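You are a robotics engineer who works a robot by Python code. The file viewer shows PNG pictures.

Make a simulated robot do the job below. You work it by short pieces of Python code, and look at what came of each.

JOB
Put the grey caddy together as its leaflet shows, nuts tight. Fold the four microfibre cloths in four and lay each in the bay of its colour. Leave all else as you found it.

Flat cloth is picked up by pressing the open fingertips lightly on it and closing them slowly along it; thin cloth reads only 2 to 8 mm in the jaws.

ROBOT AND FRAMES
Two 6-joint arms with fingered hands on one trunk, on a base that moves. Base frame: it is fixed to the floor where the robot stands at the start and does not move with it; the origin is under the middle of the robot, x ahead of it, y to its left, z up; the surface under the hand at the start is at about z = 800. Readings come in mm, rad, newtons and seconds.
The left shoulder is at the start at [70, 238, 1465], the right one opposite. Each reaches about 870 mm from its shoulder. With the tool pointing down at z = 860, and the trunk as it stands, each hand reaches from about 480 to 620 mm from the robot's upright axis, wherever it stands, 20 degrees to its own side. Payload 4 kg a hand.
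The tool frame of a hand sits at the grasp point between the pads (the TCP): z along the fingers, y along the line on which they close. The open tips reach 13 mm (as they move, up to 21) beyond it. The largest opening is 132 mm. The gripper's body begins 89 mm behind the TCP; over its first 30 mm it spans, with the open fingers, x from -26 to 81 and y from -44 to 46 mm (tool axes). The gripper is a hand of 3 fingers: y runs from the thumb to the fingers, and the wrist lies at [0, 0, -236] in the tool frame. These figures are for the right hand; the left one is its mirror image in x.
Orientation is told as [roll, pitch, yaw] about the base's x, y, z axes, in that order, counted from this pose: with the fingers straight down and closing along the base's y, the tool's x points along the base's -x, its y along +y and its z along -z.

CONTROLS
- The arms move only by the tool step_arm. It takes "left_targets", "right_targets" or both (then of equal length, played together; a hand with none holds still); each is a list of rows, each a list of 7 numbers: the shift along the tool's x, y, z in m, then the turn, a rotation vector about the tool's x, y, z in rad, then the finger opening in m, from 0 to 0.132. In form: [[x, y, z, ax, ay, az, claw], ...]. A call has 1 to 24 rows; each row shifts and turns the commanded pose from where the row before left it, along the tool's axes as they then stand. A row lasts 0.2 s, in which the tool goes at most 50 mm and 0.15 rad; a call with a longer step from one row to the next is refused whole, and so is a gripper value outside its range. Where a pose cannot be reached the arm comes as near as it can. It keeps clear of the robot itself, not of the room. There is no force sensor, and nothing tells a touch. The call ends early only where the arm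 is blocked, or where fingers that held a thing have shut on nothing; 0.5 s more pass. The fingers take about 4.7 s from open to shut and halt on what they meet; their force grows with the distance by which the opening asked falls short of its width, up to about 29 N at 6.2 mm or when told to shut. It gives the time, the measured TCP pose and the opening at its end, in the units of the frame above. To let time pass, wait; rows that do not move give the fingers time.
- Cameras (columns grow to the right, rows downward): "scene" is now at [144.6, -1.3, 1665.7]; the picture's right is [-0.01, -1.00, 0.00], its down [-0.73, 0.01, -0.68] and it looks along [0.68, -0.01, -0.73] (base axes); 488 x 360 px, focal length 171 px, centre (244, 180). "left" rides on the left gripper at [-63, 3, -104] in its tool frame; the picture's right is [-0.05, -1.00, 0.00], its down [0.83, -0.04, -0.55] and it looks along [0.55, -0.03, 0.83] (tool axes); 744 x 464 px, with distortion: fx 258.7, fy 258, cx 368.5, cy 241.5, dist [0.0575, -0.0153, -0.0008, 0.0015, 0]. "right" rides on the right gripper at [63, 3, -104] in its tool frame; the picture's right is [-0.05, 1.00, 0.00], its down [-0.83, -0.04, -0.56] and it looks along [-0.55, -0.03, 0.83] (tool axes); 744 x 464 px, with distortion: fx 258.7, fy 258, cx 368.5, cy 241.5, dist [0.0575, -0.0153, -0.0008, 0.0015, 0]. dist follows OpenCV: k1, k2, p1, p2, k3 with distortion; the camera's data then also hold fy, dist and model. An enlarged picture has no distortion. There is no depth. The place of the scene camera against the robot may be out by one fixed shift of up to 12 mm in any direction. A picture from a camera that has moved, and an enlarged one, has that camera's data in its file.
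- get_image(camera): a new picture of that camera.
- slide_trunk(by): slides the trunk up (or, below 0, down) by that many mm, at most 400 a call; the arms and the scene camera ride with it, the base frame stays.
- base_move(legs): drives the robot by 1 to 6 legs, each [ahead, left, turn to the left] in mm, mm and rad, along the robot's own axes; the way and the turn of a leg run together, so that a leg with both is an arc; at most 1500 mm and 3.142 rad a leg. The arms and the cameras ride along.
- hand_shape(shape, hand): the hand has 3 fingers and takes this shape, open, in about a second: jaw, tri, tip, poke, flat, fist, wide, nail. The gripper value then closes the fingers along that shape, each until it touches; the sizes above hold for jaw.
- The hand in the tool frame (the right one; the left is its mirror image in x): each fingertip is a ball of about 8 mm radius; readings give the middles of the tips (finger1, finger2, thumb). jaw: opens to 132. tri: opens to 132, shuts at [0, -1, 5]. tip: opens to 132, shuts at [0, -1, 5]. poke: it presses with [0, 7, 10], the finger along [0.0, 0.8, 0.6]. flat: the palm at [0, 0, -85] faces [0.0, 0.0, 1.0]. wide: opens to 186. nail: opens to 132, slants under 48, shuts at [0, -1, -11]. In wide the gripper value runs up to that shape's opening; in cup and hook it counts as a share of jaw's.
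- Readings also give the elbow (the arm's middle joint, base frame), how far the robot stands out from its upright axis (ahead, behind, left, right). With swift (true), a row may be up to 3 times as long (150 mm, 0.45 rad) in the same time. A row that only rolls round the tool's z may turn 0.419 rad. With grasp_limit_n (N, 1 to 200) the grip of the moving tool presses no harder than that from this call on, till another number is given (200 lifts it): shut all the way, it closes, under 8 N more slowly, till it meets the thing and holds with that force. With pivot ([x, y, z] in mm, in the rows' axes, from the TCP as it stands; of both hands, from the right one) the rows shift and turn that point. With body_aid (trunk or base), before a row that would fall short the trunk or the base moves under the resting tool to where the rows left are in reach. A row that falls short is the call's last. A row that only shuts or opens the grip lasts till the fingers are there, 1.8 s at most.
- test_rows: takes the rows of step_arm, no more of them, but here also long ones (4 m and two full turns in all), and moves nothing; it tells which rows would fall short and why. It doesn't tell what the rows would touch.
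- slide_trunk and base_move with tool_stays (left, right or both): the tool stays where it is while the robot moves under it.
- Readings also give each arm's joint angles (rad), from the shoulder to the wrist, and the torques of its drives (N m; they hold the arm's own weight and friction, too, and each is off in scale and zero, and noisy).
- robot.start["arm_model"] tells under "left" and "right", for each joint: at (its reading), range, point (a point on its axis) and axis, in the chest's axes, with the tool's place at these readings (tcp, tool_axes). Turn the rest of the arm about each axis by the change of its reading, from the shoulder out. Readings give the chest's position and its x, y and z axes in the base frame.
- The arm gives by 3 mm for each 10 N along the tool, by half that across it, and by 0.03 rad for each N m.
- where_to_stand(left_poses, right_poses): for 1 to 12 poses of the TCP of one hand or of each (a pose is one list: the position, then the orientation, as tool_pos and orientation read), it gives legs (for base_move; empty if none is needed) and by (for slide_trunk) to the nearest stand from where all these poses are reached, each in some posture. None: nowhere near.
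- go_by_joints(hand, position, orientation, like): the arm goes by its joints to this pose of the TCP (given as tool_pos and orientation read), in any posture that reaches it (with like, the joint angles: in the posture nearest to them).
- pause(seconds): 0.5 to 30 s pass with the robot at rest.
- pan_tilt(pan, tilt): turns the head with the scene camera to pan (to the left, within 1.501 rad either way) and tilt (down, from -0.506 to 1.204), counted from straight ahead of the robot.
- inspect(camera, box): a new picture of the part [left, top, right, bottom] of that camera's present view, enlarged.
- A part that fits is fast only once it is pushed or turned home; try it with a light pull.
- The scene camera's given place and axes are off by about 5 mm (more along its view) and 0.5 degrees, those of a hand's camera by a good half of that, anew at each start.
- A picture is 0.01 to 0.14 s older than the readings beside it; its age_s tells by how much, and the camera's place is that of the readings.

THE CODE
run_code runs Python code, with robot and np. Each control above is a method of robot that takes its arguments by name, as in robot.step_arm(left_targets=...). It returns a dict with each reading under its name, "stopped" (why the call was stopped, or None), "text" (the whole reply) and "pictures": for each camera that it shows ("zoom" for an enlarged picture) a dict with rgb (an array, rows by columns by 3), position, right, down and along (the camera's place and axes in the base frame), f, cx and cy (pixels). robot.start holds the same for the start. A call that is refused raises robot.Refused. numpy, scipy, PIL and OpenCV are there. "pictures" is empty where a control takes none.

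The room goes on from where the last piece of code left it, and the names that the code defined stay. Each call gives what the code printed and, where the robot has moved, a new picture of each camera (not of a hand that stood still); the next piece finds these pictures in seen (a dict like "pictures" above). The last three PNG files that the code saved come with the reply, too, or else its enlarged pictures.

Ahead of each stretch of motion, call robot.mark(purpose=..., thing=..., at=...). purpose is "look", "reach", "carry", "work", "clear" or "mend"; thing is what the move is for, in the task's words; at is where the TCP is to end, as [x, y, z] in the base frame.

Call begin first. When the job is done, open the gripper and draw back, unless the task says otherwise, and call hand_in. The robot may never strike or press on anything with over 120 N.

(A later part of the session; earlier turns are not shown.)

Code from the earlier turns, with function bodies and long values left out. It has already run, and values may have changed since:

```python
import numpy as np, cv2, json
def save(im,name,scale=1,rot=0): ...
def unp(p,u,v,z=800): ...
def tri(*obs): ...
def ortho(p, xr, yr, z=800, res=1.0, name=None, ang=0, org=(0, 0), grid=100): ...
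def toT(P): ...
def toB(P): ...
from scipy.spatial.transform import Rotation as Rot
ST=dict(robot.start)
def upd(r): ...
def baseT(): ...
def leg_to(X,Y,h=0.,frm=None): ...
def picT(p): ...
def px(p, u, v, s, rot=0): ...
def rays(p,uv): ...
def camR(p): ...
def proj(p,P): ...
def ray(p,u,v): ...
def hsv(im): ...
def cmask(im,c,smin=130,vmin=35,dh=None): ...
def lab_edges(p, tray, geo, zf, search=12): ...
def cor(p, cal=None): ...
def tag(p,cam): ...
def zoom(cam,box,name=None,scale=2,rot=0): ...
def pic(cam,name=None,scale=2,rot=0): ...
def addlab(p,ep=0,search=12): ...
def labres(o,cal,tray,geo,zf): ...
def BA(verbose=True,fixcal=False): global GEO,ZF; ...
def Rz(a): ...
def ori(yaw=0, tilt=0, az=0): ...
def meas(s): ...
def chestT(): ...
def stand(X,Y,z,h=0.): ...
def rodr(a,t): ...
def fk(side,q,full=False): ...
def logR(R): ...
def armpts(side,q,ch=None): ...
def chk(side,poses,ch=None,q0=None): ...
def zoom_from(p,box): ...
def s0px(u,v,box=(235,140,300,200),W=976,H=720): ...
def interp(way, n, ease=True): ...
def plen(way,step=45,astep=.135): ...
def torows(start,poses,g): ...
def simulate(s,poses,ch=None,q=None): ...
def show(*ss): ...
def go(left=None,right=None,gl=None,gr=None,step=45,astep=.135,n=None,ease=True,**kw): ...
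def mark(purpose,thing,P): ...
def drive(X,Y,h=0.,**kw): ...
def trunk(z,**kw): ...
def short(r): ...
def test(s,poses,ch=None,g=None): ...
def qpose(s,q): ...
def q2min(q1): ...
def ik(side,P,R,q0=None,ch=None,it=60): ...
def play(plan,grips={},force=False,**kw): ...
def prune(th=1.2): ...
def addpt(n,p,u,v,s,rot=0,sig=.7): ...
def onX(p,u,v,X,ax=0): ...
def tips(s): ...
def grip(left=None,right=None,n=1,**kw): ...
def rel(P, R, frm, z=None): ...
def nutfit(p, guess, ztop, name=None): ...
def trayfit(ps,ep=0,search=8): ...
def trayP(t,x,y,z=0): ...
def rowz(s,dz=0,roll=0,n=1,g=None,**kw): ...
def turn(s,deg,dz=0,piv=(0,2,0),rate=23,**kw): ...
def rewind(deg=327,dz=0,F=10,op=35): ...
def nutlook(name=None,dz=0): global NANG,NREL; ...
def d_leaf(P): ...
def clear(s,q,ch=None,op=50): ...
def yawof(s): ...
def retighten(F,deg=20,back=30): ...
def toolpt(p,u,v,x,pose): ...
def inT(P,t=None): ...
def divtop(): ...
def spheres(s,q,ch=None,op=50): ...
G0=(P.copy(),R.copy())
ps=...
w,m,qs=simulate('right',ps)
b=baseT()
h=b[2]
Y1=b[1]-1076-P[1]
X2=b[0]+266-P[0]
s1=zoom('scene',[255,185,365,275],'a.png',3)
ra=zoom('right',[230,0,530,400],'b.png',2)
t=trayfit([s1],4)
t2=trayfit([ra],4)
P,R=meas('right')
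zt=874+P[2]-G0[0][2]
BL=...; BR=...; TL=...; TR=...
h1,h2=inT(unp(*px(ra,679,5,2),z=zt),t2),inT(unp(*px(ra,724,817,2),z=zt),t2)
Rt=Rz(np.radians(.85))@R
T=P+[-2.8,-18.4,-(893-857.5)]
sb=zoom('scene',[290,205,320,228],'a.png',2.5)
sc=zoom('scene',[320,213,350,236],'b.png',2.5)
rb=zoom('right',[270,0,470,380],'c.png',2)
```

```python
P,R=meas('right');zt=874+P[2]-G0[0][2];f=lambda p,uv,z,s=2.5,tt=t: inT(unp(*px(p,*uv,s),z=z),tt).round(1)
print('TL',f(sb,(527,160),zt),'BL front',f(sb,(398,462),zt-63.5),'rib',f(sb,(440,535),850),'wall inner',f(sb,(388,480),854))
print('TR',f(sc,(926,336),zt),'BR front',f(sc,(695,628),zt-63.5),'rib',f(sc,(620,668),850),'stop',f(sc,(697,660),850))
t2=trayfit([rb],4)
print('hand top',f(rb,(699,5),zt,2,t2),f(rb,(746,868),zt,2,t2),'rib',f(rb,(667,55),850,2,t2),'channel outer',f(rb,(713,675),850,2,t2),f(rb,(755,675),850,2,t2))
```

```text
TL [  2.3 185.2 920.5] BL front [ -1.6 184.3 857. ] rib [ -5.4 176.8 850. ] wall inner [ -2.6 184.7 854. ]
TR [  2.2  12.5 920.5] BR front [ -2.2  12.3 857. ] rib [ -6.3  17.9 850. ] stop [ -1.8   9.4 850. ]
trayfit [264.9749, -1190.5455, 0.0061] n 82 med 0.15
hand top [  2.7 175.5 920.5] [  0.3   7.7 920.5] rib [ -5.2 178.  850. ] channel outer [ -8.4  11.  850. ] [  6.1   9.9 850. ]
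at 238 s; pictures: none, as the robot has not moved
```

```python
mark('work','left cross divider into its slots',P-[0,0,53])
go(right=[(P+[-.6,-1.1,-1.5],R),(P+[-.7,-1.1,-14],R)],step=4,ease=False);Q,R2=meas('right');print(Q-P,ST['right_fingertips'],ST['right_joint torques'])
if abs(Q[2]-P[2]+14)<1.3:
    Rv=Rot.from_euler('y',-.8,degrees=True).as_matrix()@R
    go(right=[(P+[-1.7,-1.1,-46],Rv),(P+[-2,-1.1,-57.5],Rv)],step=8,grasp_limit_n=20);show('right');print(ST['right_joint torques'])
sb=zoom('scene',[285,200,355,253],'a.png',2.5)
```

```text
[ -0.7  -0.9 -14. ] [[11.9, 7.8, 5.8], [-11.6, 7.4, 5.4], [0.8, -8.4, 4.3]] [9.97, 2.38, -0.7, 6.05, 0.11, 0.14, 0.03]
right [  264.1 -1092.1   861.5] rpy [  2.8  -0.3 -89.6] grip 0.2 q [0.36, 0.24, 1.2, 0.21, -1.52, 0.29]
[8.97, 0.65, -0.54, 4.12, 0.72, 0.26, 0.0]
at 241 s; pictures: scene, right, a.png
```

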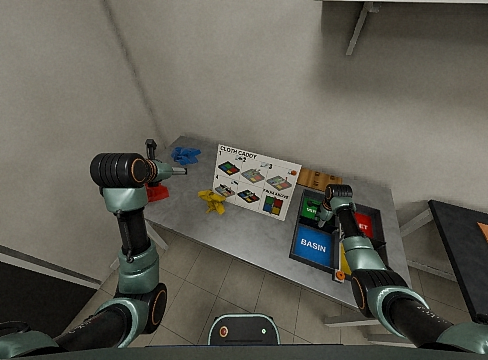

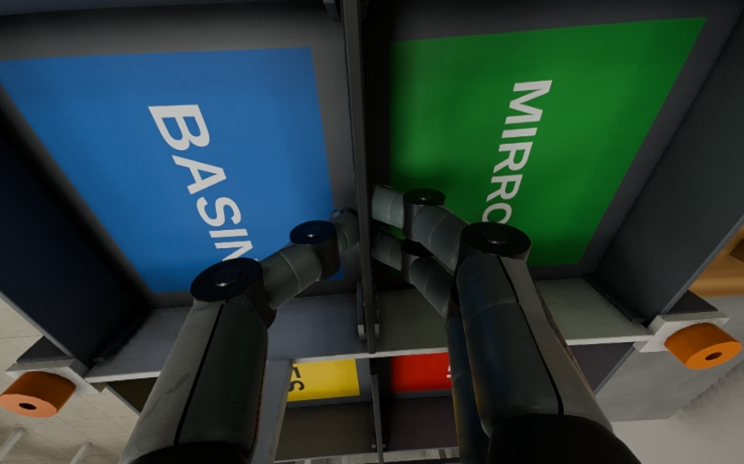

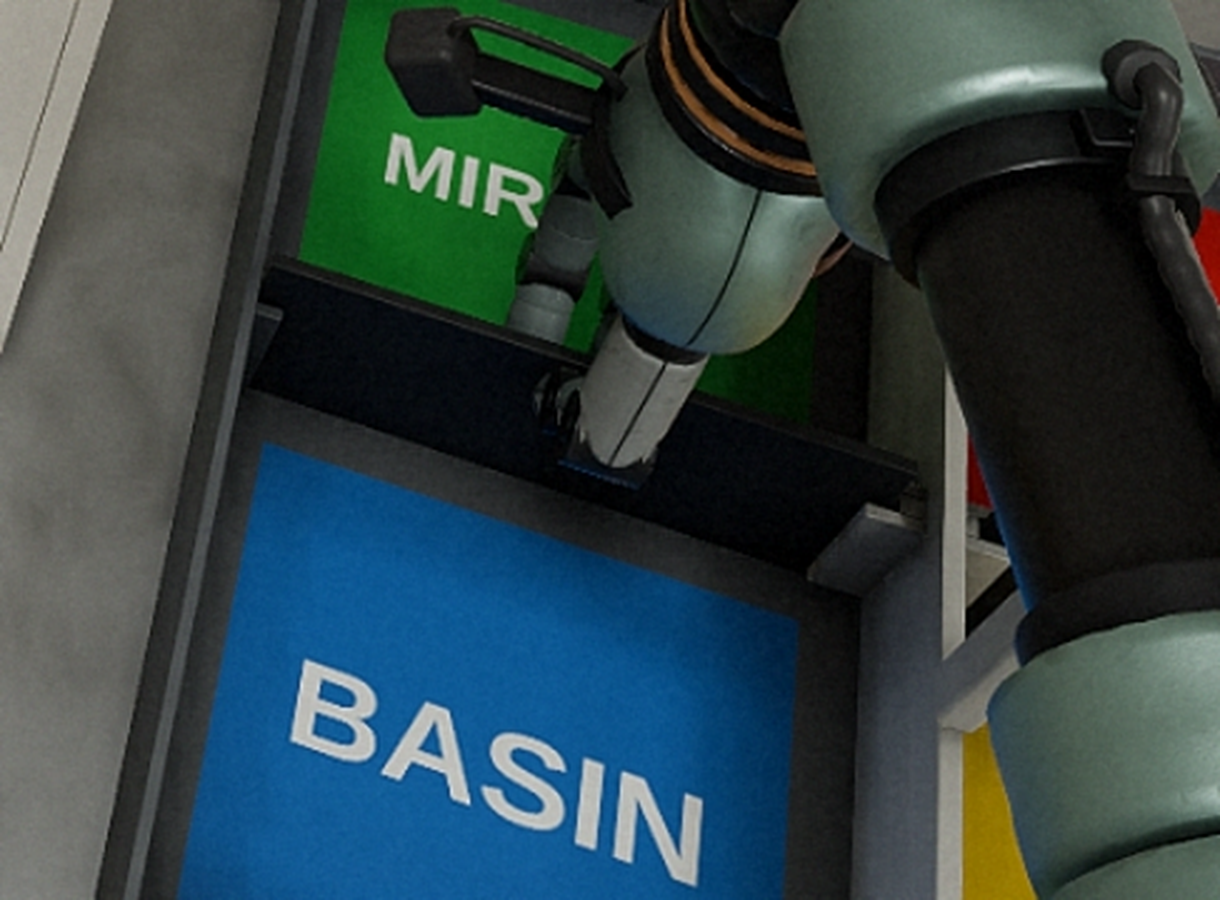

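```python
mark('clear','left cross divider',(255,-1092,975))
grip(right=24)
P,R=meas('right');K=(-340,-300,0.)
Tr,Rr=rel((90,-600,1000),ori(-60,10),K);Tl,Rl=rel((100,10,1010),ori(-60,10),K);print(Tr,Tl)
Pl,Rl0=meas('left')
mark('reach','red cloth',(90,-600,1000))
wr=[(P+[0,0,45],R),(P+[-25,0,115],R),(Tr,Rr)];wl=[(Tl,Rl)]
for s,w in(('right',wr),('left',wl)):
    ps=interp([meas(s)]+w,10);a,m,qs=simulate(s,ps);print(s,a,m,[p[0].round() for p in ps[2::2]])
go(right=wr,left=wl,gr=50,gl=50)
drive(*K);show()
```

```text
[  148.7 -1083.6  1000. ] [ -69.7 -514.  1010. ]
right 0.033312935490286785 0.105452481426072 [array([  238., -1091.,   974.]), array([  211., -1089.,   982.]), array([  184., -1087.,   990.]), array([  156., -1084.,   998.])]
left 0.02632690148794156 0.0986330988236983 [array([  19., -531., 1139.]), array([  -8., -526., 1099.]), array([ -35., -521., 1060.]), array([ -62., -515., 1021.])]
base [-348.76, -290.558, 0.019]
left [  87.1   21.4 1009.3] rpy [  8.5  -4.9 -59.6] grip 49.8 q [0.04, 0.37, 2.08, 0.39, -1.91, 0.7]
right [  85.6 -588.9  999.6] rpy [  8.8  -5.2 -59.4] grip 48.9 q [-0.02, 0.36, 2.11, 0.37, -1.88, -0.33]
at 249 s; pictures: scene, right, left
```

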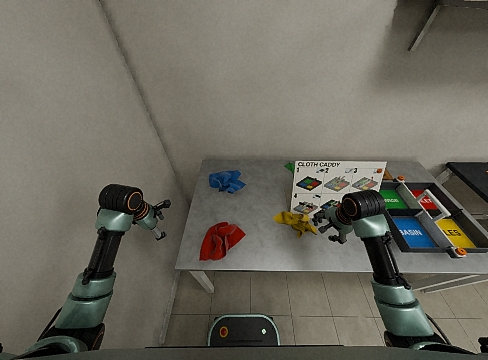

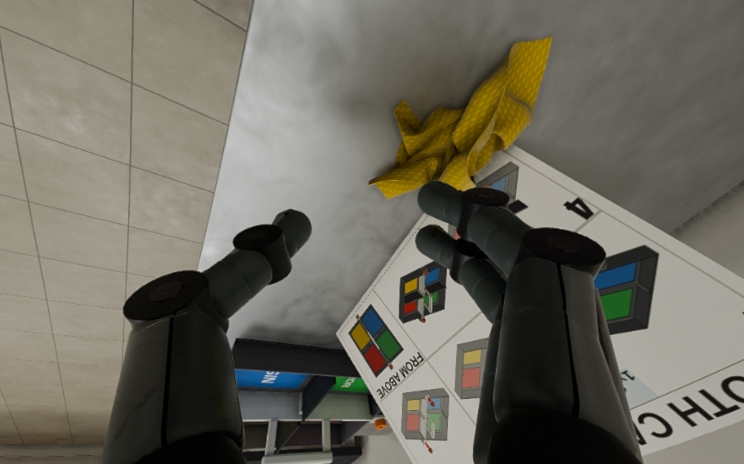

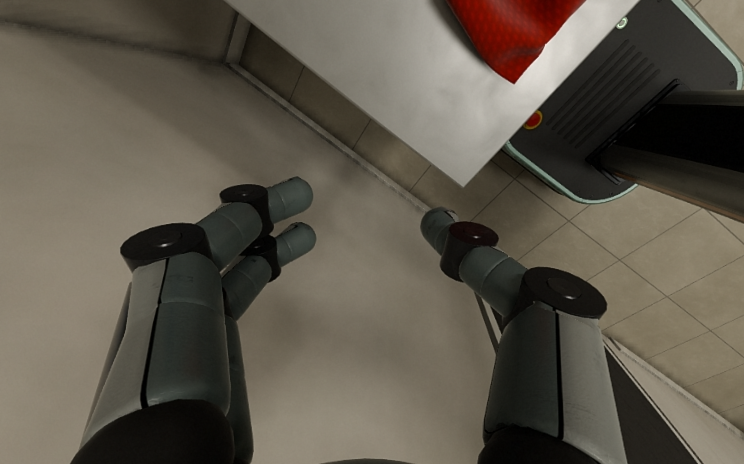

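```python
sr=zoom('scene',[190,214,254,268],'a.png',3);sbl=zoom('scene',[202,162,252,200],'b.png',2.5);ry=zoom('right',[340,20,590,210],'c.png',2)
```

```text
at 249 s; pictures: a.png, b.png, c.png
```

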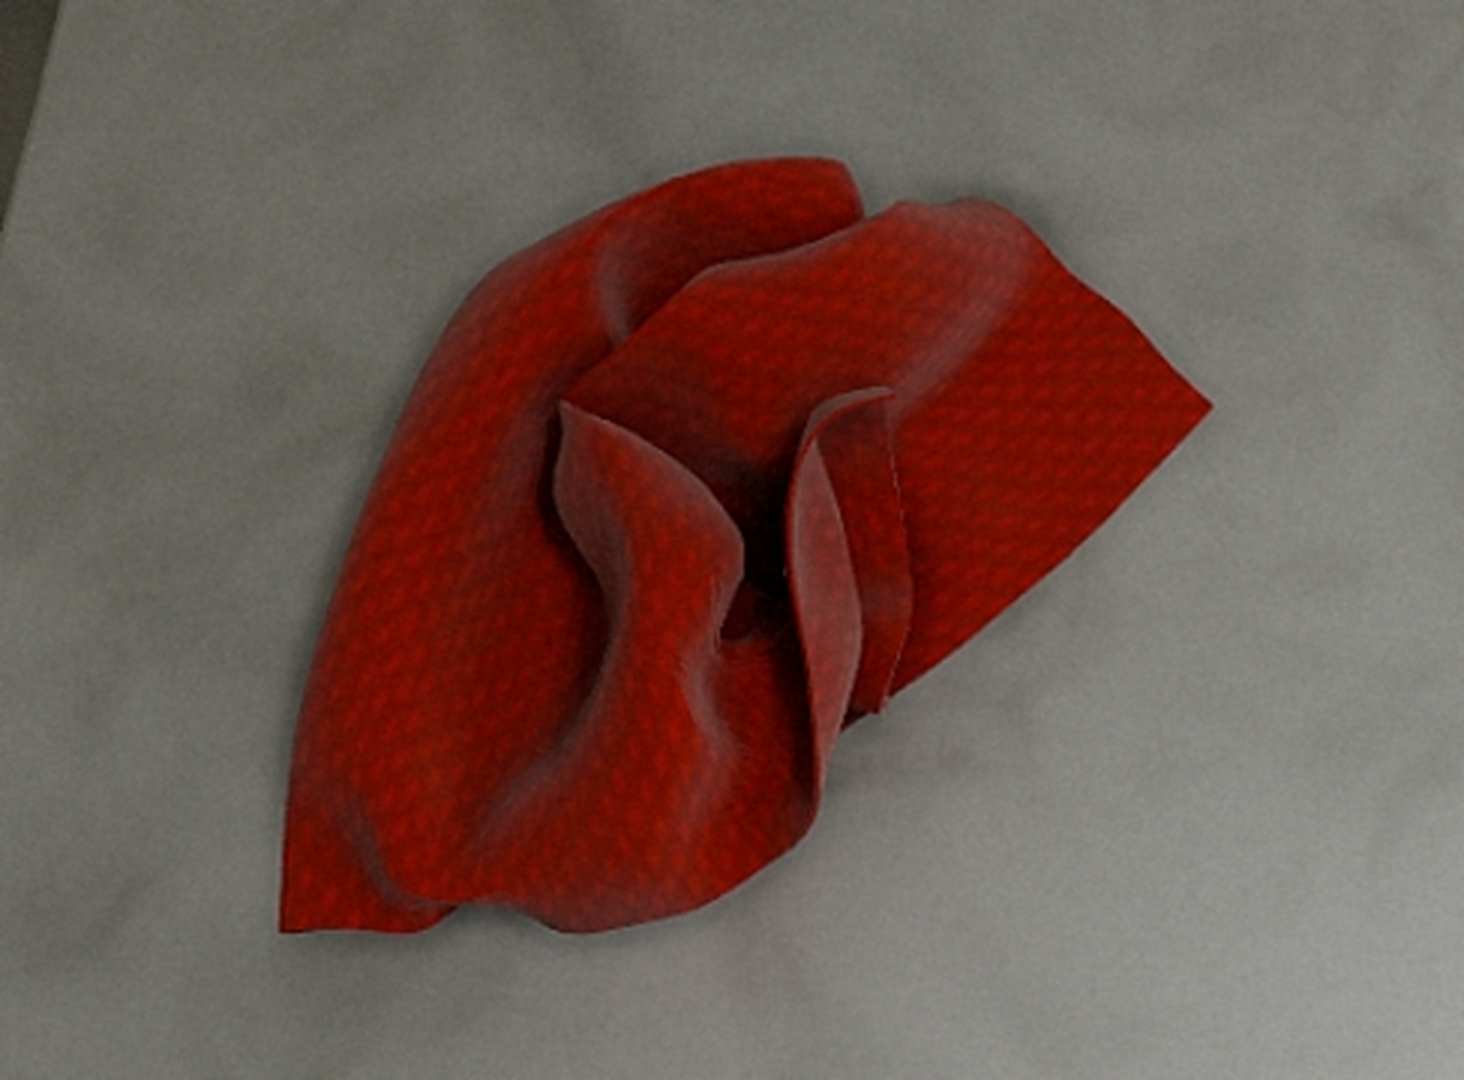

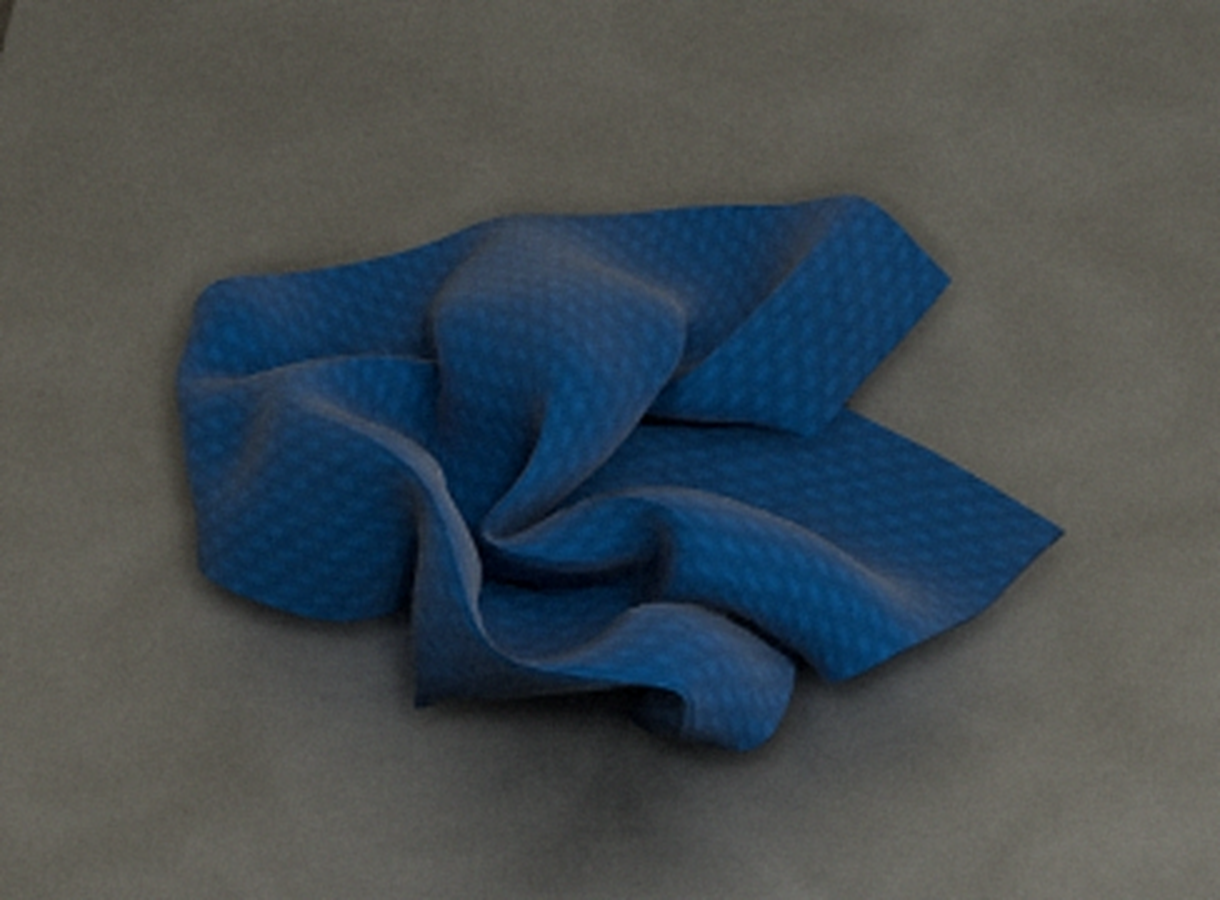

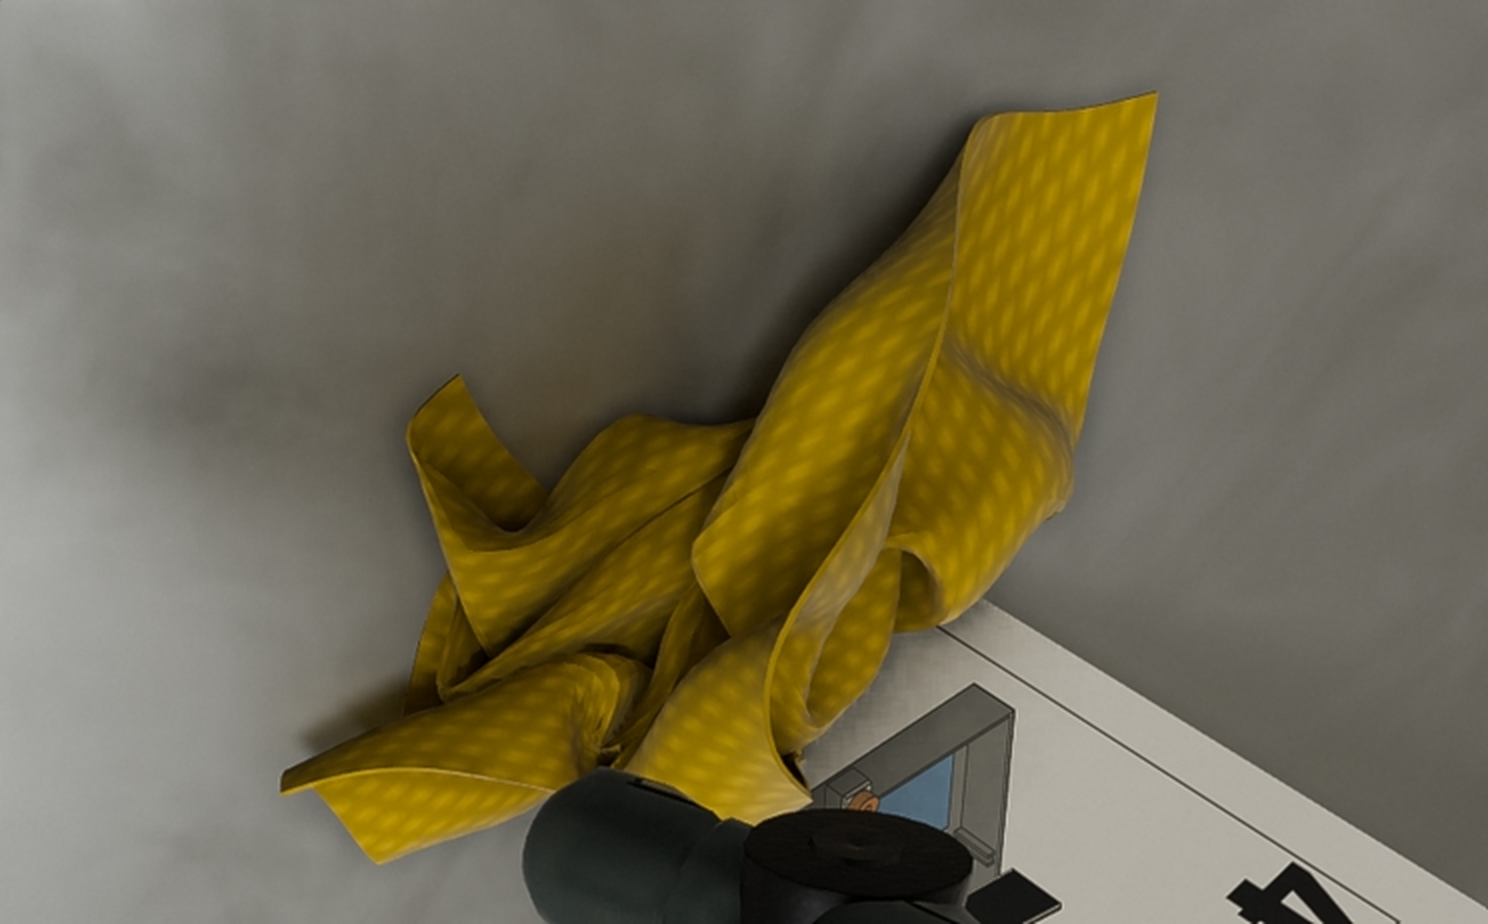

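```python
A_=unp(*px(sr,281,932,3),z=803);B_=unp(*px(sr,1213,405,3),z=803);print(A_,B_,unp(*px(sr,287,780,3),z=803),unp(*px(sr,420,932,3),z=803),unp(*px(sr,882,712,3),z=812))
def cornerpose(C,az,inside=24,fingers_in=True,tilt=0,taz=0):
    # az: direction from the corner into the cloth (deg)
    u=np.array([np.cos(np.radians(az)),np.sin(np.radians(az)),0]);y=az-90 if fingers_in else az+90
    y=(y+262)%360-262
    return np.r_[C[:2],0]+u*inside,ori(y,tilt,taz)
T,Rt=cornerpose(A_,-45,20)
chk('left',[(T+[0,0,880],Rt),(T+[0,0,812],Rt)])
mark('reach','red cloth corner',T+[0,0,813])
go(left=[(T+[0,10,900],ori(-120)),(T+[0,0,865],Rt)],gl=52)
show('left');la=zoom('left',[200,40,540,300],'a.png',2)
```

```text
[ 28.4 -93.3 803. ] [ 151.5 -297.   803. ] [ 60.6 -88.7 803. ] [  28.7 -123.7  803. ] [  74.2 -222.5  812. ]
[  43. -107.  880.] err 16.6 margin -0.02 [-0.07, -0.18, 1.8, -0.22, -1.73, -0.85] elbow [-274. -114. 1094.]
[  43. -107.  812.] err 0.0 margin -0.00 [-0.06, -0.17, 1.58, -0.17, -1.52, -0.81] elbow [-271. -109. 1093.]
Traceback (most recent call last):
  File "code96", line 11, in <module>
    go(left=[(T+[0,10,900],ori(-120)),(T+[0,0,865],Rt)],gl=52)
    ~~^^^^^^^^^^^^^^^^^^^^^^^^^^^^^^^^^^^^^^^^^^^^^^^^^^^^^^^^
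  File "code17", line 48, in go
    return play({s:interp(w,N,ease) for s,w in ways.items()},dict(left=gl,right=gr),**kw)
  File "code20", line 27, in play
    if t: raise Exception(f'{s} path out of reach ({w:.0f}): {t}')
          ^^^^^^^^^^^^^^^^^^^^^^^^^^^^^^^^^^^^^^^^^^^^^^^^^^^^^^^^
Exception: left path out of reach (11): row 9, 10, 11 (row 9: the arm would meet the robot's body; short by 5.0 mm and 0.035 rad; the last pose is in reach with the trunk moved by 50.0 mm; with body_aid the robot looks for a place from which the rows are in reach)
at 249 s; pictures: scene
```

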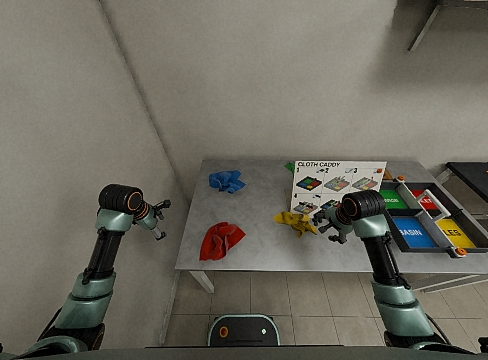

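```python
T,Rt=cornerpose(A_,-45,20,True,8,-135)
chk('left',[(T+[0,0,865],Rt),(T+[0,0,812],Rt)])
mark('reach','red cloth corner',T+[0,0,813])
go(left=[(T+[5,25,905],ori(-120,8,-120)),(T+[0,0,862],Rt)],gl=52)
show('left');la=zoom('left',[200,40,540,300],'a.png',2)
```

```text
[  43. -107.  865.] err 0.0 margin 0.05 [0.0, -0.11, 1.68, -0.02, -1.79, -0.8] elbow [-251.  -91. 1092.]
[  43. -107.  812.] err 0.0 margin 0.07 [0.01, -0.1, 1.51, 0.0, -1.62, -0.8] elbow [-248.  -85. 1092.]
left [  42.6 -108.4  861.6] rpy [  -0.3   -8.  -135. ] grip 51.2 q [-0.0, -0.12, 1.68, -0.02, -1.78, -0.8]
at 252 s; pictures: scene, left, a.png
```

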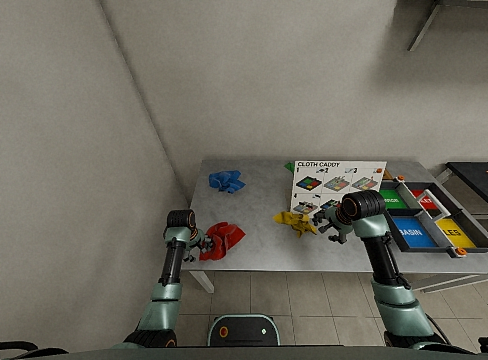

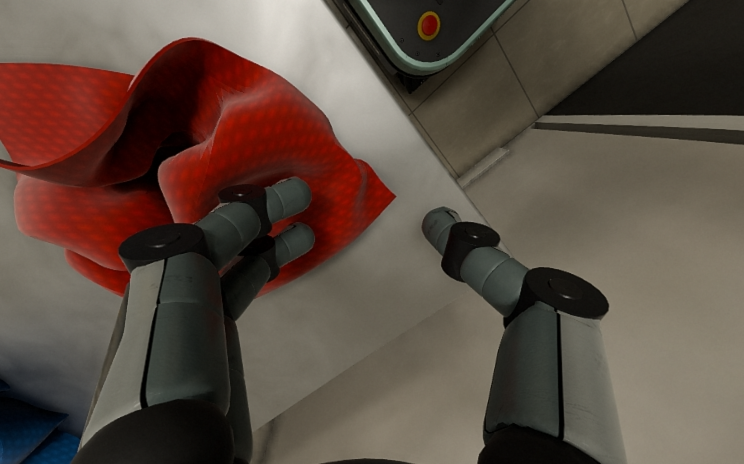

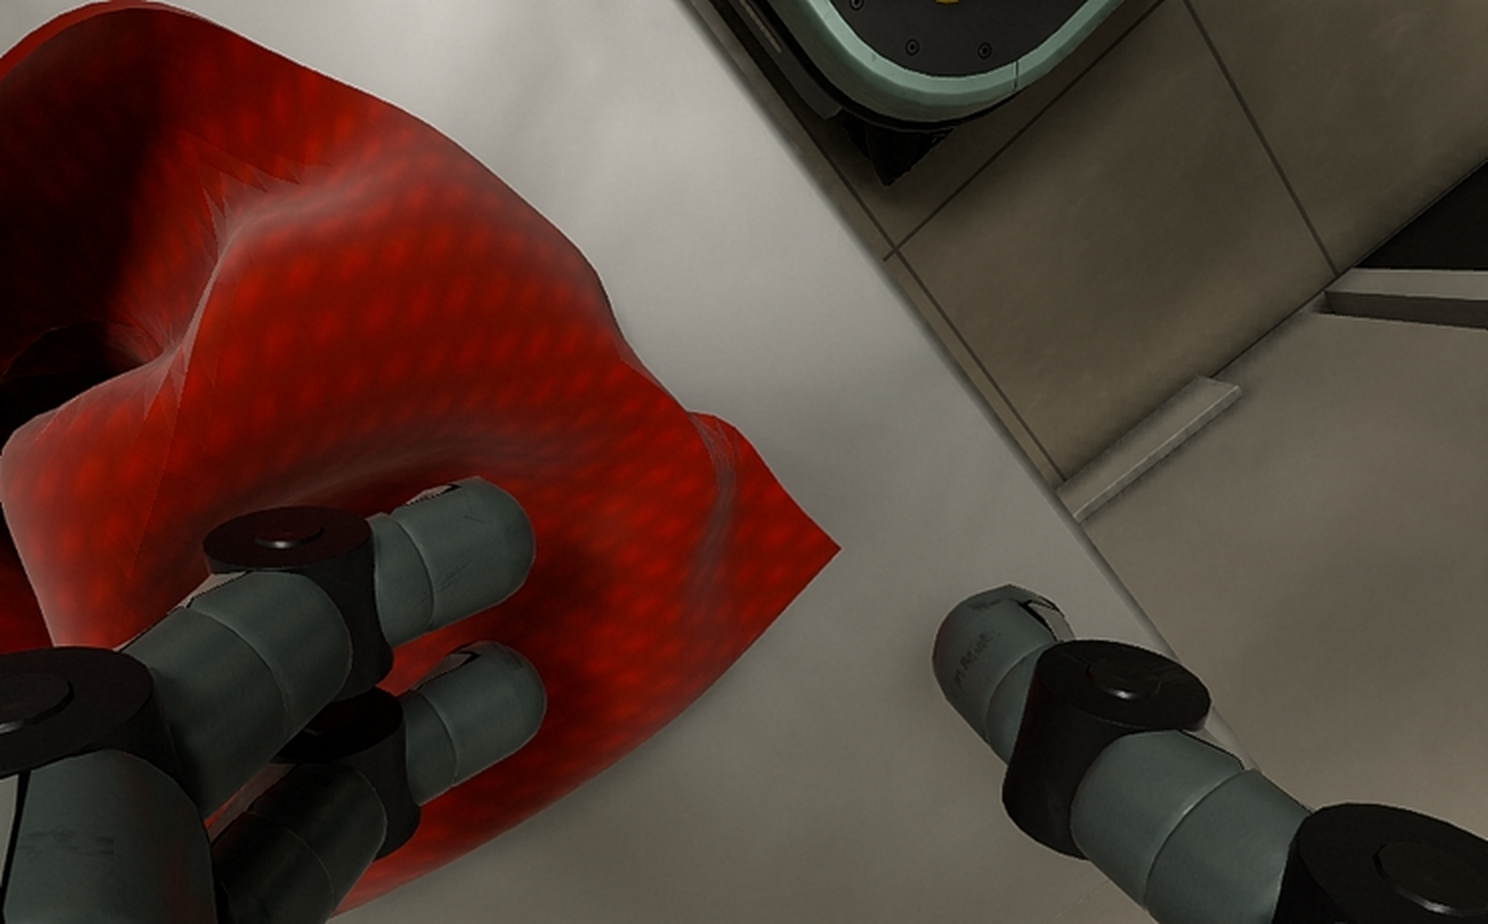

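```python
A_,e=tri(px(sr,281,932,3),px(la,840,548,2));print(A_,e)
T,Rt=cornerpose(A_,-45,17,True,8,-135)
go(left=[(T+[0,0,830],Rt),(T+[0,0,814.5],Rt)],gl=44,step=14)
show('left');print(tips('left'),ST['left_joint torques'])
la=zoom('left',[230,100,510,320],'a.png',1.5)
grip(left=0,grasp_limit_n=7);show('left');print(tips('left'))
lb=zoom('left',[230,100,510,320],'b.png',1.5)
```

```text
[ 31.8 -90.  791.7] [0.5, 0.5]
left [  45.1 -102.2  816.9] rpy [   0.6   -7.8 -135. ] grip 43.5 q [0.01, -0.08, 1.53, 0.03, -1.63, -0.8]
[[  56.7 -131.7  813.5]
 [  73.7 -114.1  810.9]
 [  22.7  -80.9  813.1]] [5.42, 0.03, -0.04, 3.86, -0.12, 0.06, 0.0]
left [  45.9 -101.9  817.5] rpy [   0.6   -7.7 -135. ] grip 0.0 q [0.01, -0.08, 1.54, 0.02, -1.63, -0.8]
[[  40.6 -115.4  811.7]
 [  60.5 -100.7  810.7]
 [  39.4  -95.5  812.6]]
at 255 s; pictures: scene, left, a.png, b.png
```

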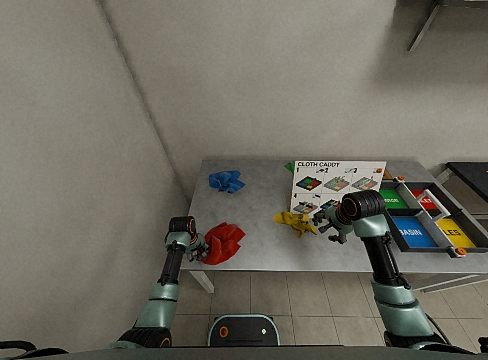

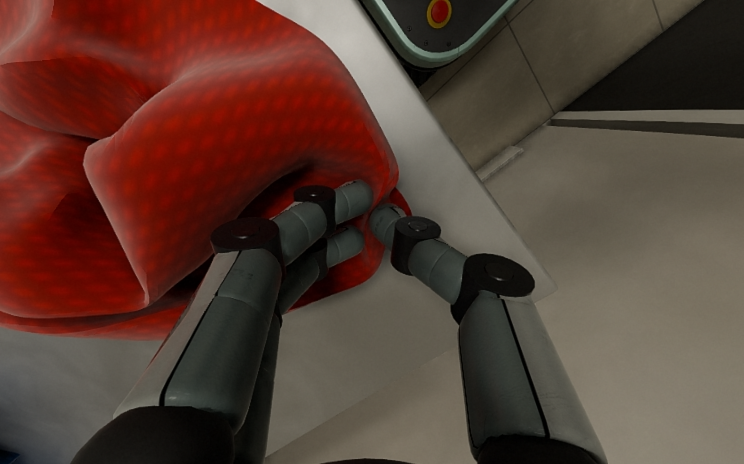

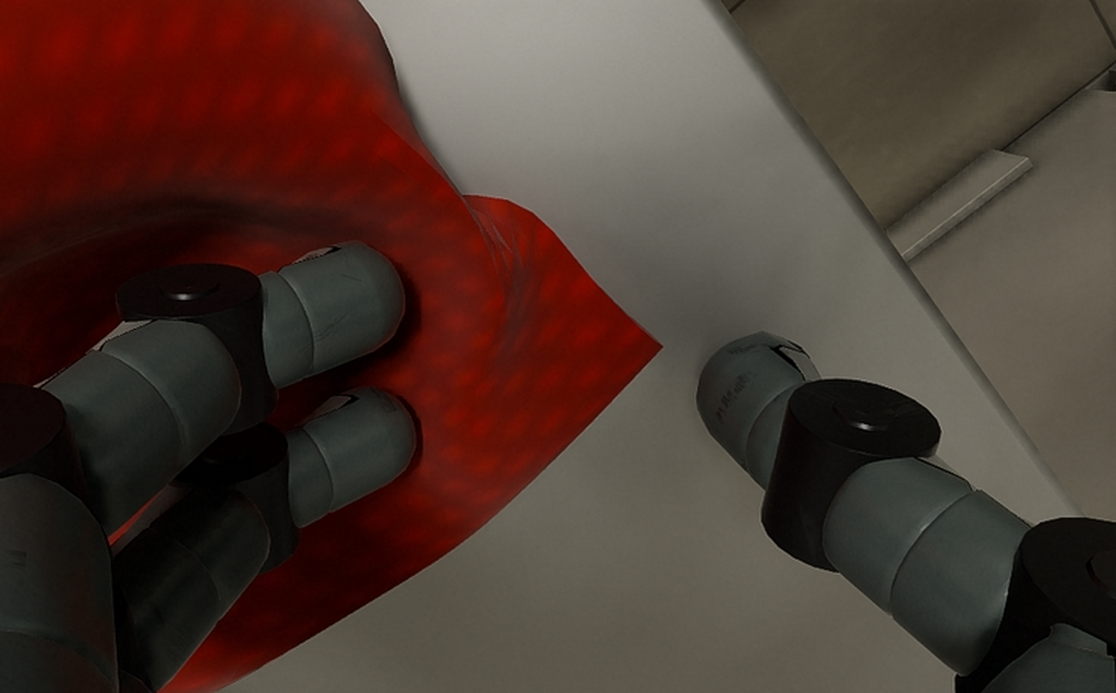

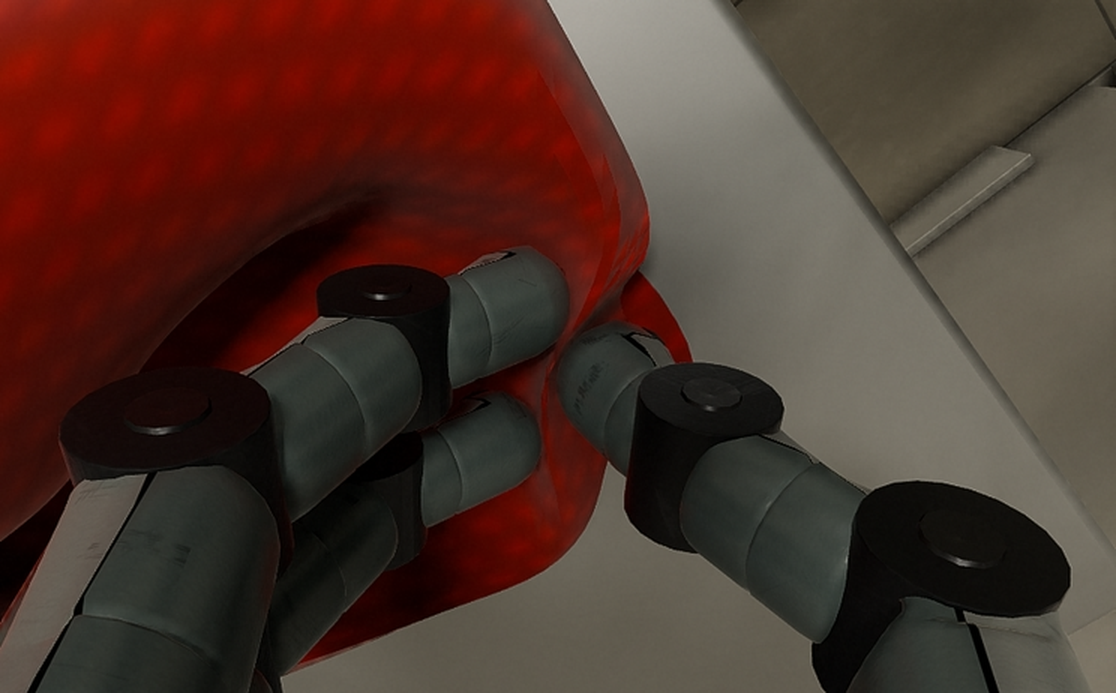

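```python
grip(left=0,grasp_limit_n=20);print(ST['left_fingertips'],ST['left_grip_width'])
P,R=meas('left');mark('work','red cloth (lift by a corner)',P+[30,0,70])
go(left=[(P+[3,0,25],R),(P+[20,5,70],R)],step=12)
show('left');print(ST['left_fingertips'])
lb=zoom('left',[230,100,510,320],'b.png',1.5);sr=zoom('scene',[170,205,260,272],'a.png',2.5)
```

```text
[[-11.7, 7.3, 7.2], [11.9, 6.6, 5.0], [-0.3, -6.4, 4.7]] 0.0
left [ 65.1 -96.7 885. ] rpy [   0.5   -7.9 -134.9] grip 0.0 q [0.06, -0.08, 1.69, 0.03, -1.84, -0.79]
[[-11.7, 7.3, 7.2], [11.9, 6.6, 5.0], [0.3, -6.4, 4.4]]
at 258 s; pictures: scene, left, b.png, a.png
```

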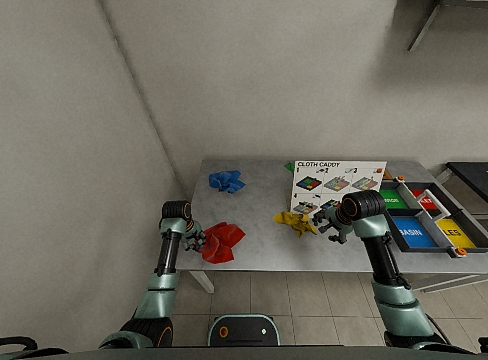

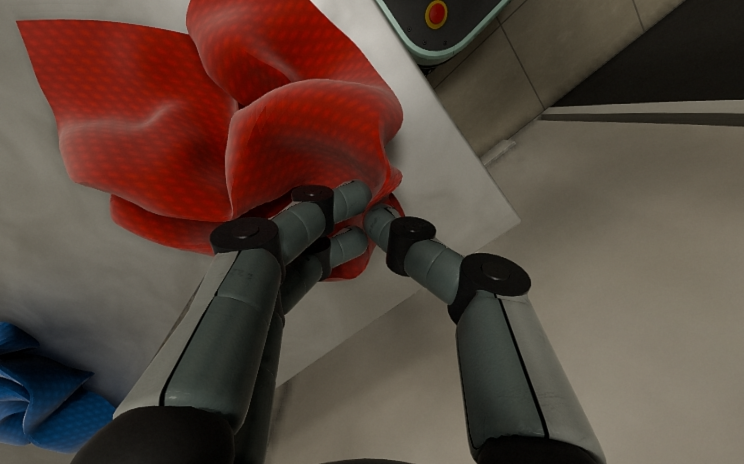

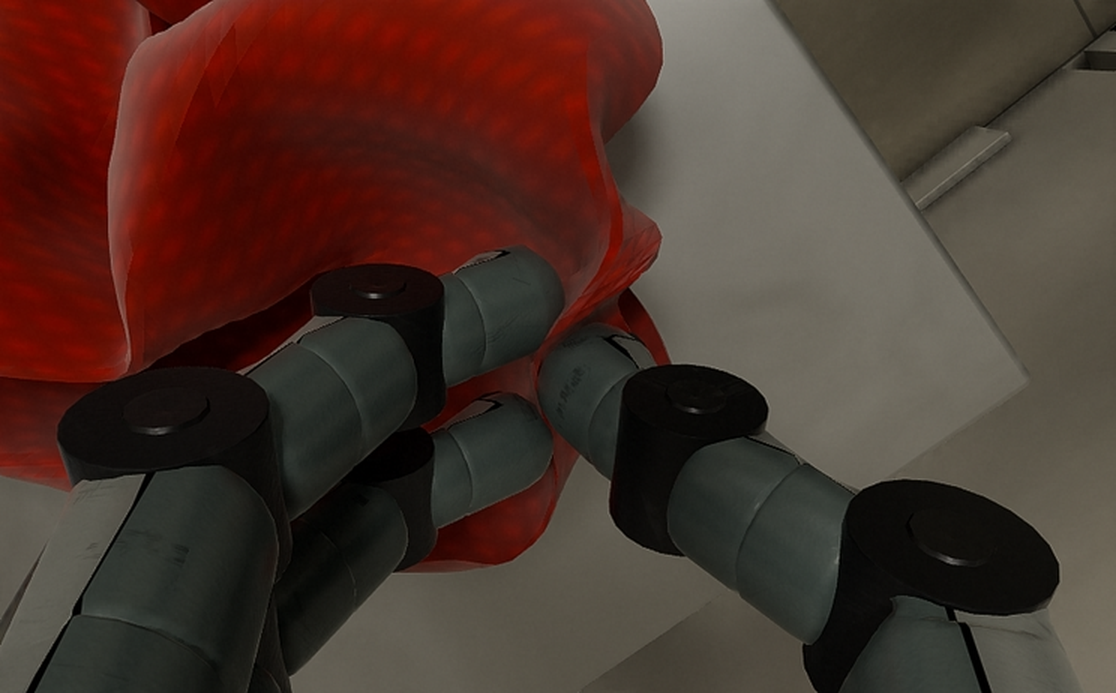

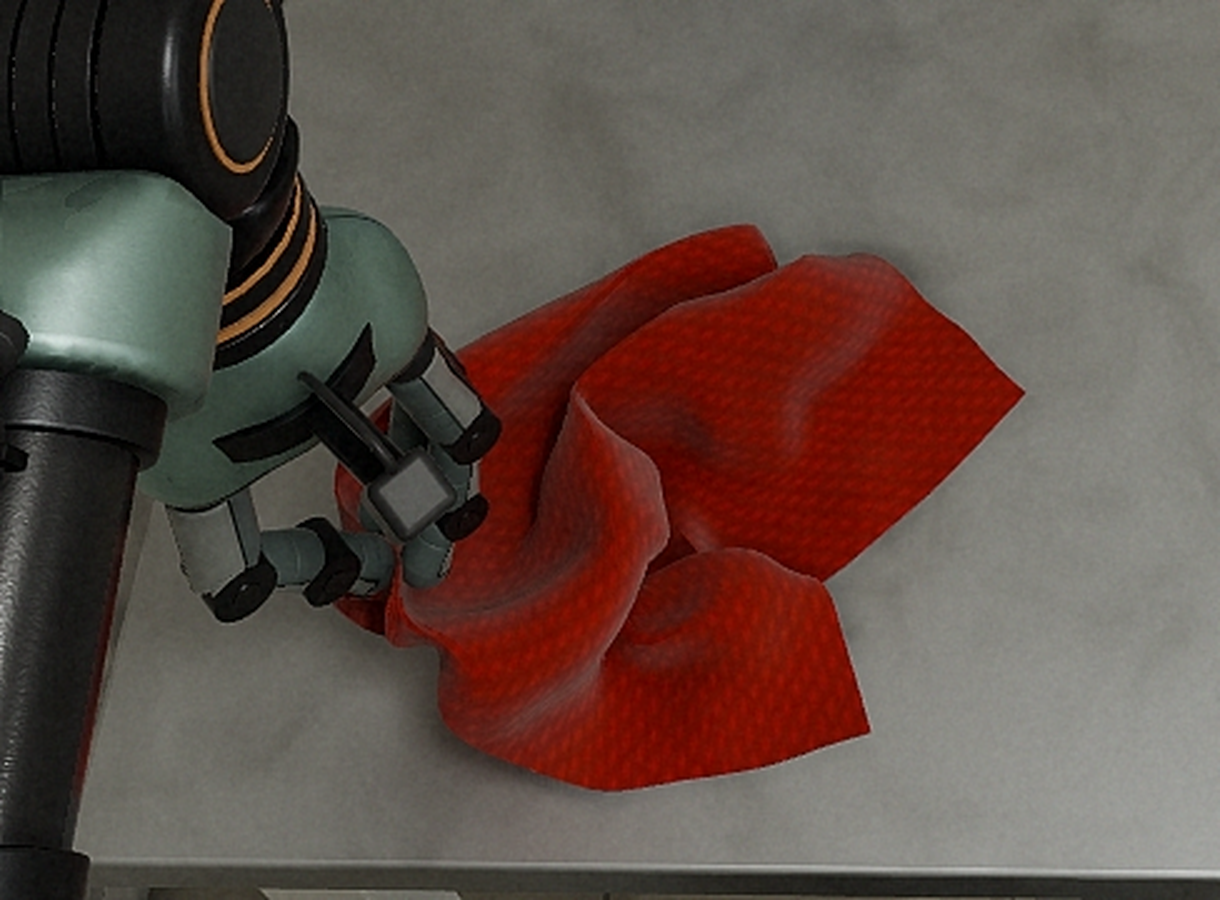

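```python
C_=unp(*px(sr,870,732,2.5),z=803);e1=unp(*px(sr,740,768,2.5),z=803)-C_;e2=unp(*px(sr,830,590,2.5),z=803)-C_
azC=np.degrees(np.arctan2(*(e1/np.linalg.norm(e1)+e2/np.linalg.norm(e2))[1::-1]));print(C_,azC)
lp=pic('left');print('left wall',unp(lp,545,114,0),unp(lp,485,160,0))
def feas(s,P,R,ch=None,q0=None):
    q,e,m=ik(s,P,R,[.4,0,0,1.3,0,-1.6,0] if q0 is None else q0,ch,100);return (m if e<.5 else -e/100),q
Pl,Rl=meas('left')
for z in(1300,1340):
  for X,Y in((-420,-130),(-460,-150),(-500,-160),(-540,-170)):
    ch=stand(X,Y,z);T,Rt=cornerpose(C_,azC,17,True,6,azC+90)
    print(z,X,Y,[round(feas('right',T+[0,0,h],Rt,ch)[0],2) for h in(814,865)],[round(feas('left',(65,-60,885),ori(-135,t,-90),ch)[0],2) for t in(0,10,20,30)])
```

```text
[  34.9 -246.8  803. ] 62.35804163542389
left wall [-405.2  275.6    0. ] [-183.9  273.3    0. ]
1300 -420 -130 [-1.06, -1.27] [-2.17, -1.37, -0.58, 0.01]
1300 -460 -150 [-0.95, -1.09] [-1.2, -0.51, 0.01, 0.11]
1300 -500 -160 [-0.49, -0.64] [-0.45, 0.0, 0.09, 0.18]
1300 -540 -170 [-0.0, -0.09] [0.02, 0.09, 0.17, 0.24]
1340 -420 -130 [-0.9, -1.11] [-1.99, -1.23, -0.46, 0.02]
1340 -460 -150 [-0.79, -0.99] [-1.11, -0.44, 0.01, 0.11]
1340 -500 -160 [-0.29, -0.53] [-0.37, 0.01, 0.09, 0.17]
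1340 -540 -170 [0.03, -0.01] [0.03, 0.1, 0.17, 0.24]
at 258 s; pictures: none, as the robot has not moved
```

```python
mark('reach','red cloth second corner',(45,-232,865))
go(left=[((68,-55,888),ori(-135,12,-100))],step=20)
trunk(1340,tool_stays='left');drive(-545,-140,0,tool_stays='left');show()
sr=zoom('scene',[200,185,310,267],'a.png',2.5)
```

```text
base [-546.113, -138.653, 0.009]
left [ 65.1 -50.2 887.7] rpy [   6.8   -9.6 -135.3] grip 0.0 q [0.73, -0.19, 0.91, 0.07, -1.65, -0.65]
right [-117.5 -442.3  929.1] rpy [  8.9  -5.1 -60.3] grip 48.9 q [-0.02, 0.36, 2.11, 0.37, -1.88, -0.33]
at 267 s; pictures: scene, right, left, a.png
```

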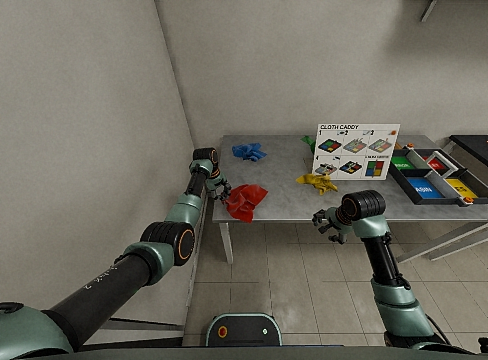

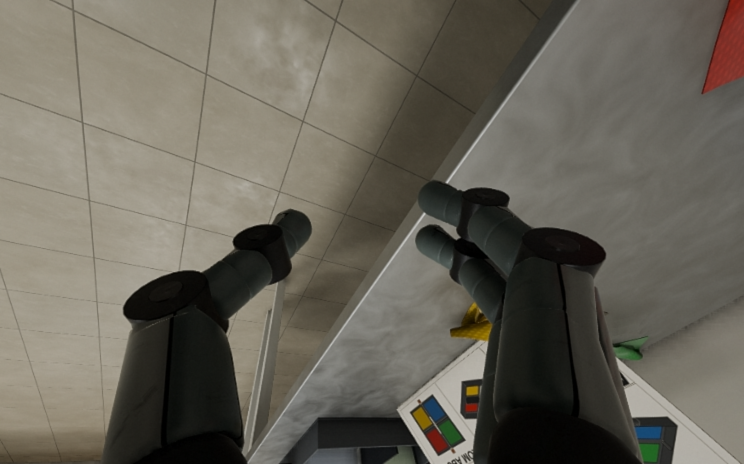

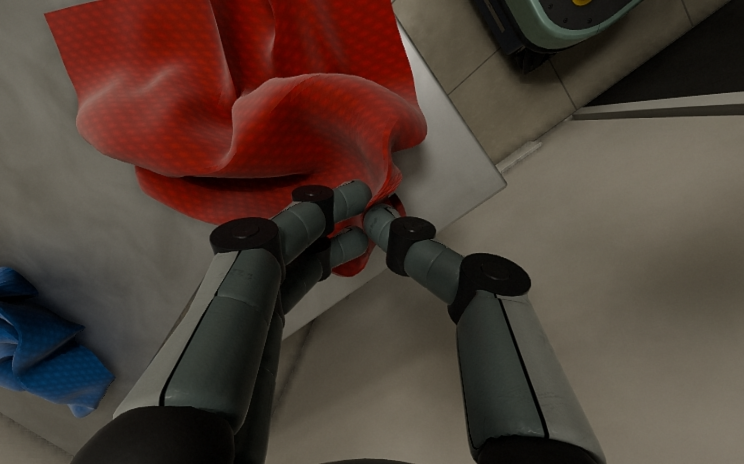

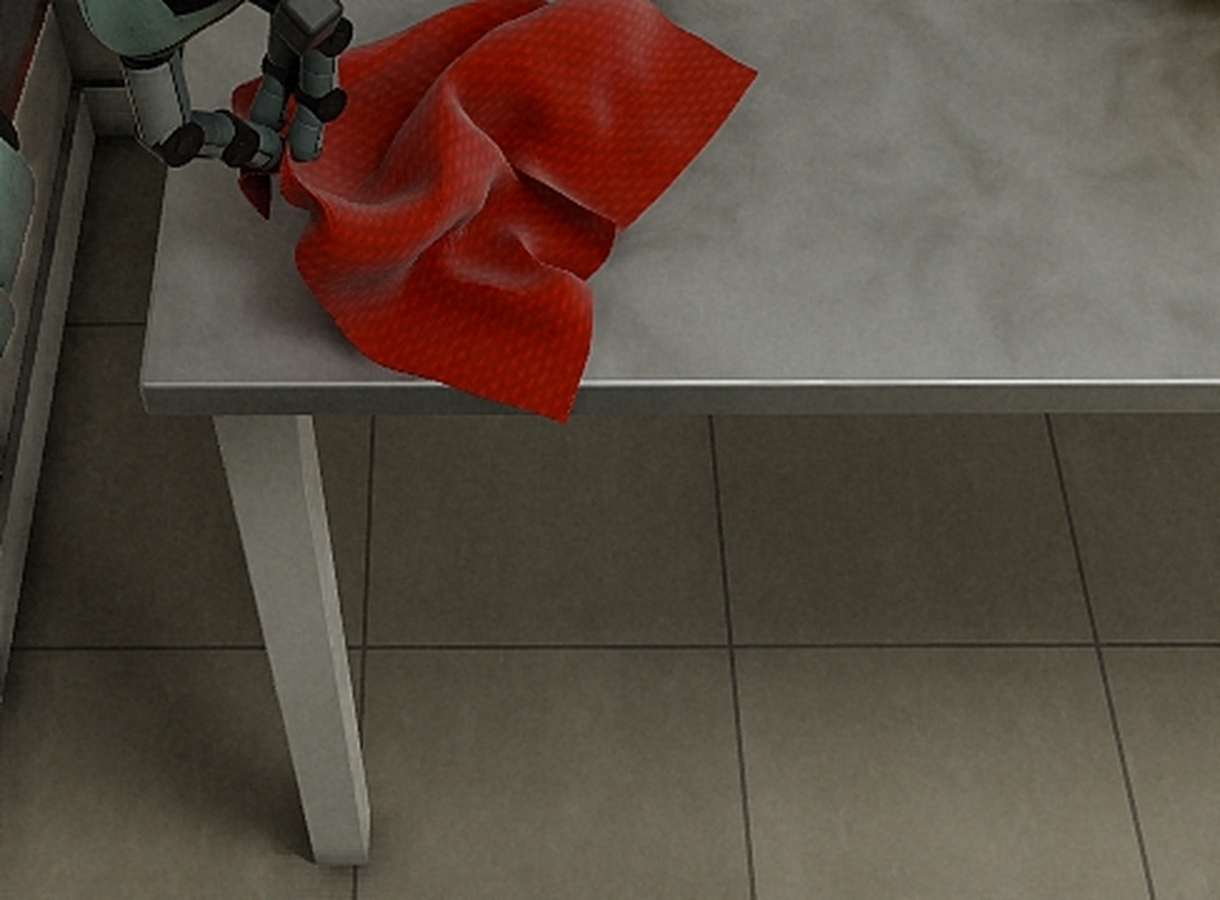

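```python
rp=zoom('right',[600,0,744,130],'b.png',1)
C_=unp(*px(sr,567,423,2.5),z=800);e1=unp(*px(sr,440,382,2.5),z=803)-C_;e2=unp(*px(sr,592,330,2.5),z=803)-C_
azC=np.degrees(np.arctan2(*(e1/np.linalg.norm(e1)+e2/np.linalg.norm(e2))[1::-1]));print(C_,azC,'edge',unp(*px(sr,700,382,2.5)))
def frame(zdir,ydir):
    z=np.array(zdir,float);z/=np.linalg.norm(z);y=np.array(ydir,float);y-=z*(y@z);y/=np.linalg.norm(y);return np.stack([np.cross(y,z),y,z],1)
def dirv(az,el=0): return np.array([np.cos(np.radians(az))*np.cos(np.radians(el)),np.sin(np.radians(az))*np.cos(np.radians(el)),np.sin(np.radians(el))])
for az in(25,35):
    Rh=frame(dirv(az,-18),[0,0,1]);print(az);q=chk('right',[(C_-dirv(az)*55+[0,0,8],Rh),(C_+dirv(az)*8,Rh)])
```

```text
[ -24.7 -174.6  800. ] 27.94670936657989 edge [  -5.7 -232.3  800. ]
25
[ -75. -198.  808.] err 21.8 margin -0.02 [-0.35, -0.18, 1.49, 1.53, -0.4, -1.91] elbow [-555. -320. 1034.]
[ -17. -171.  800.] err 42.7 margin -0.02 [-0.16, -0.18, 1.3, 1.54, -0.35, -1.95] elbow [-496. -319. 1025.]
35
[ -70. -206.  808.] err 0.0 margin 0.05 [-0.28, -0.11, 1.47, 1.47, -0.56, -1.79] elbow [-535. -343. 1027.]
[ -18. -170.  800.] err 0.0 margin -0.01 [-0.11, -0.18, 1.27, 1.45, -0.52, -1.84] elbow [-480. -321. 1024.]
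at 267 s; pictures: b.png
```

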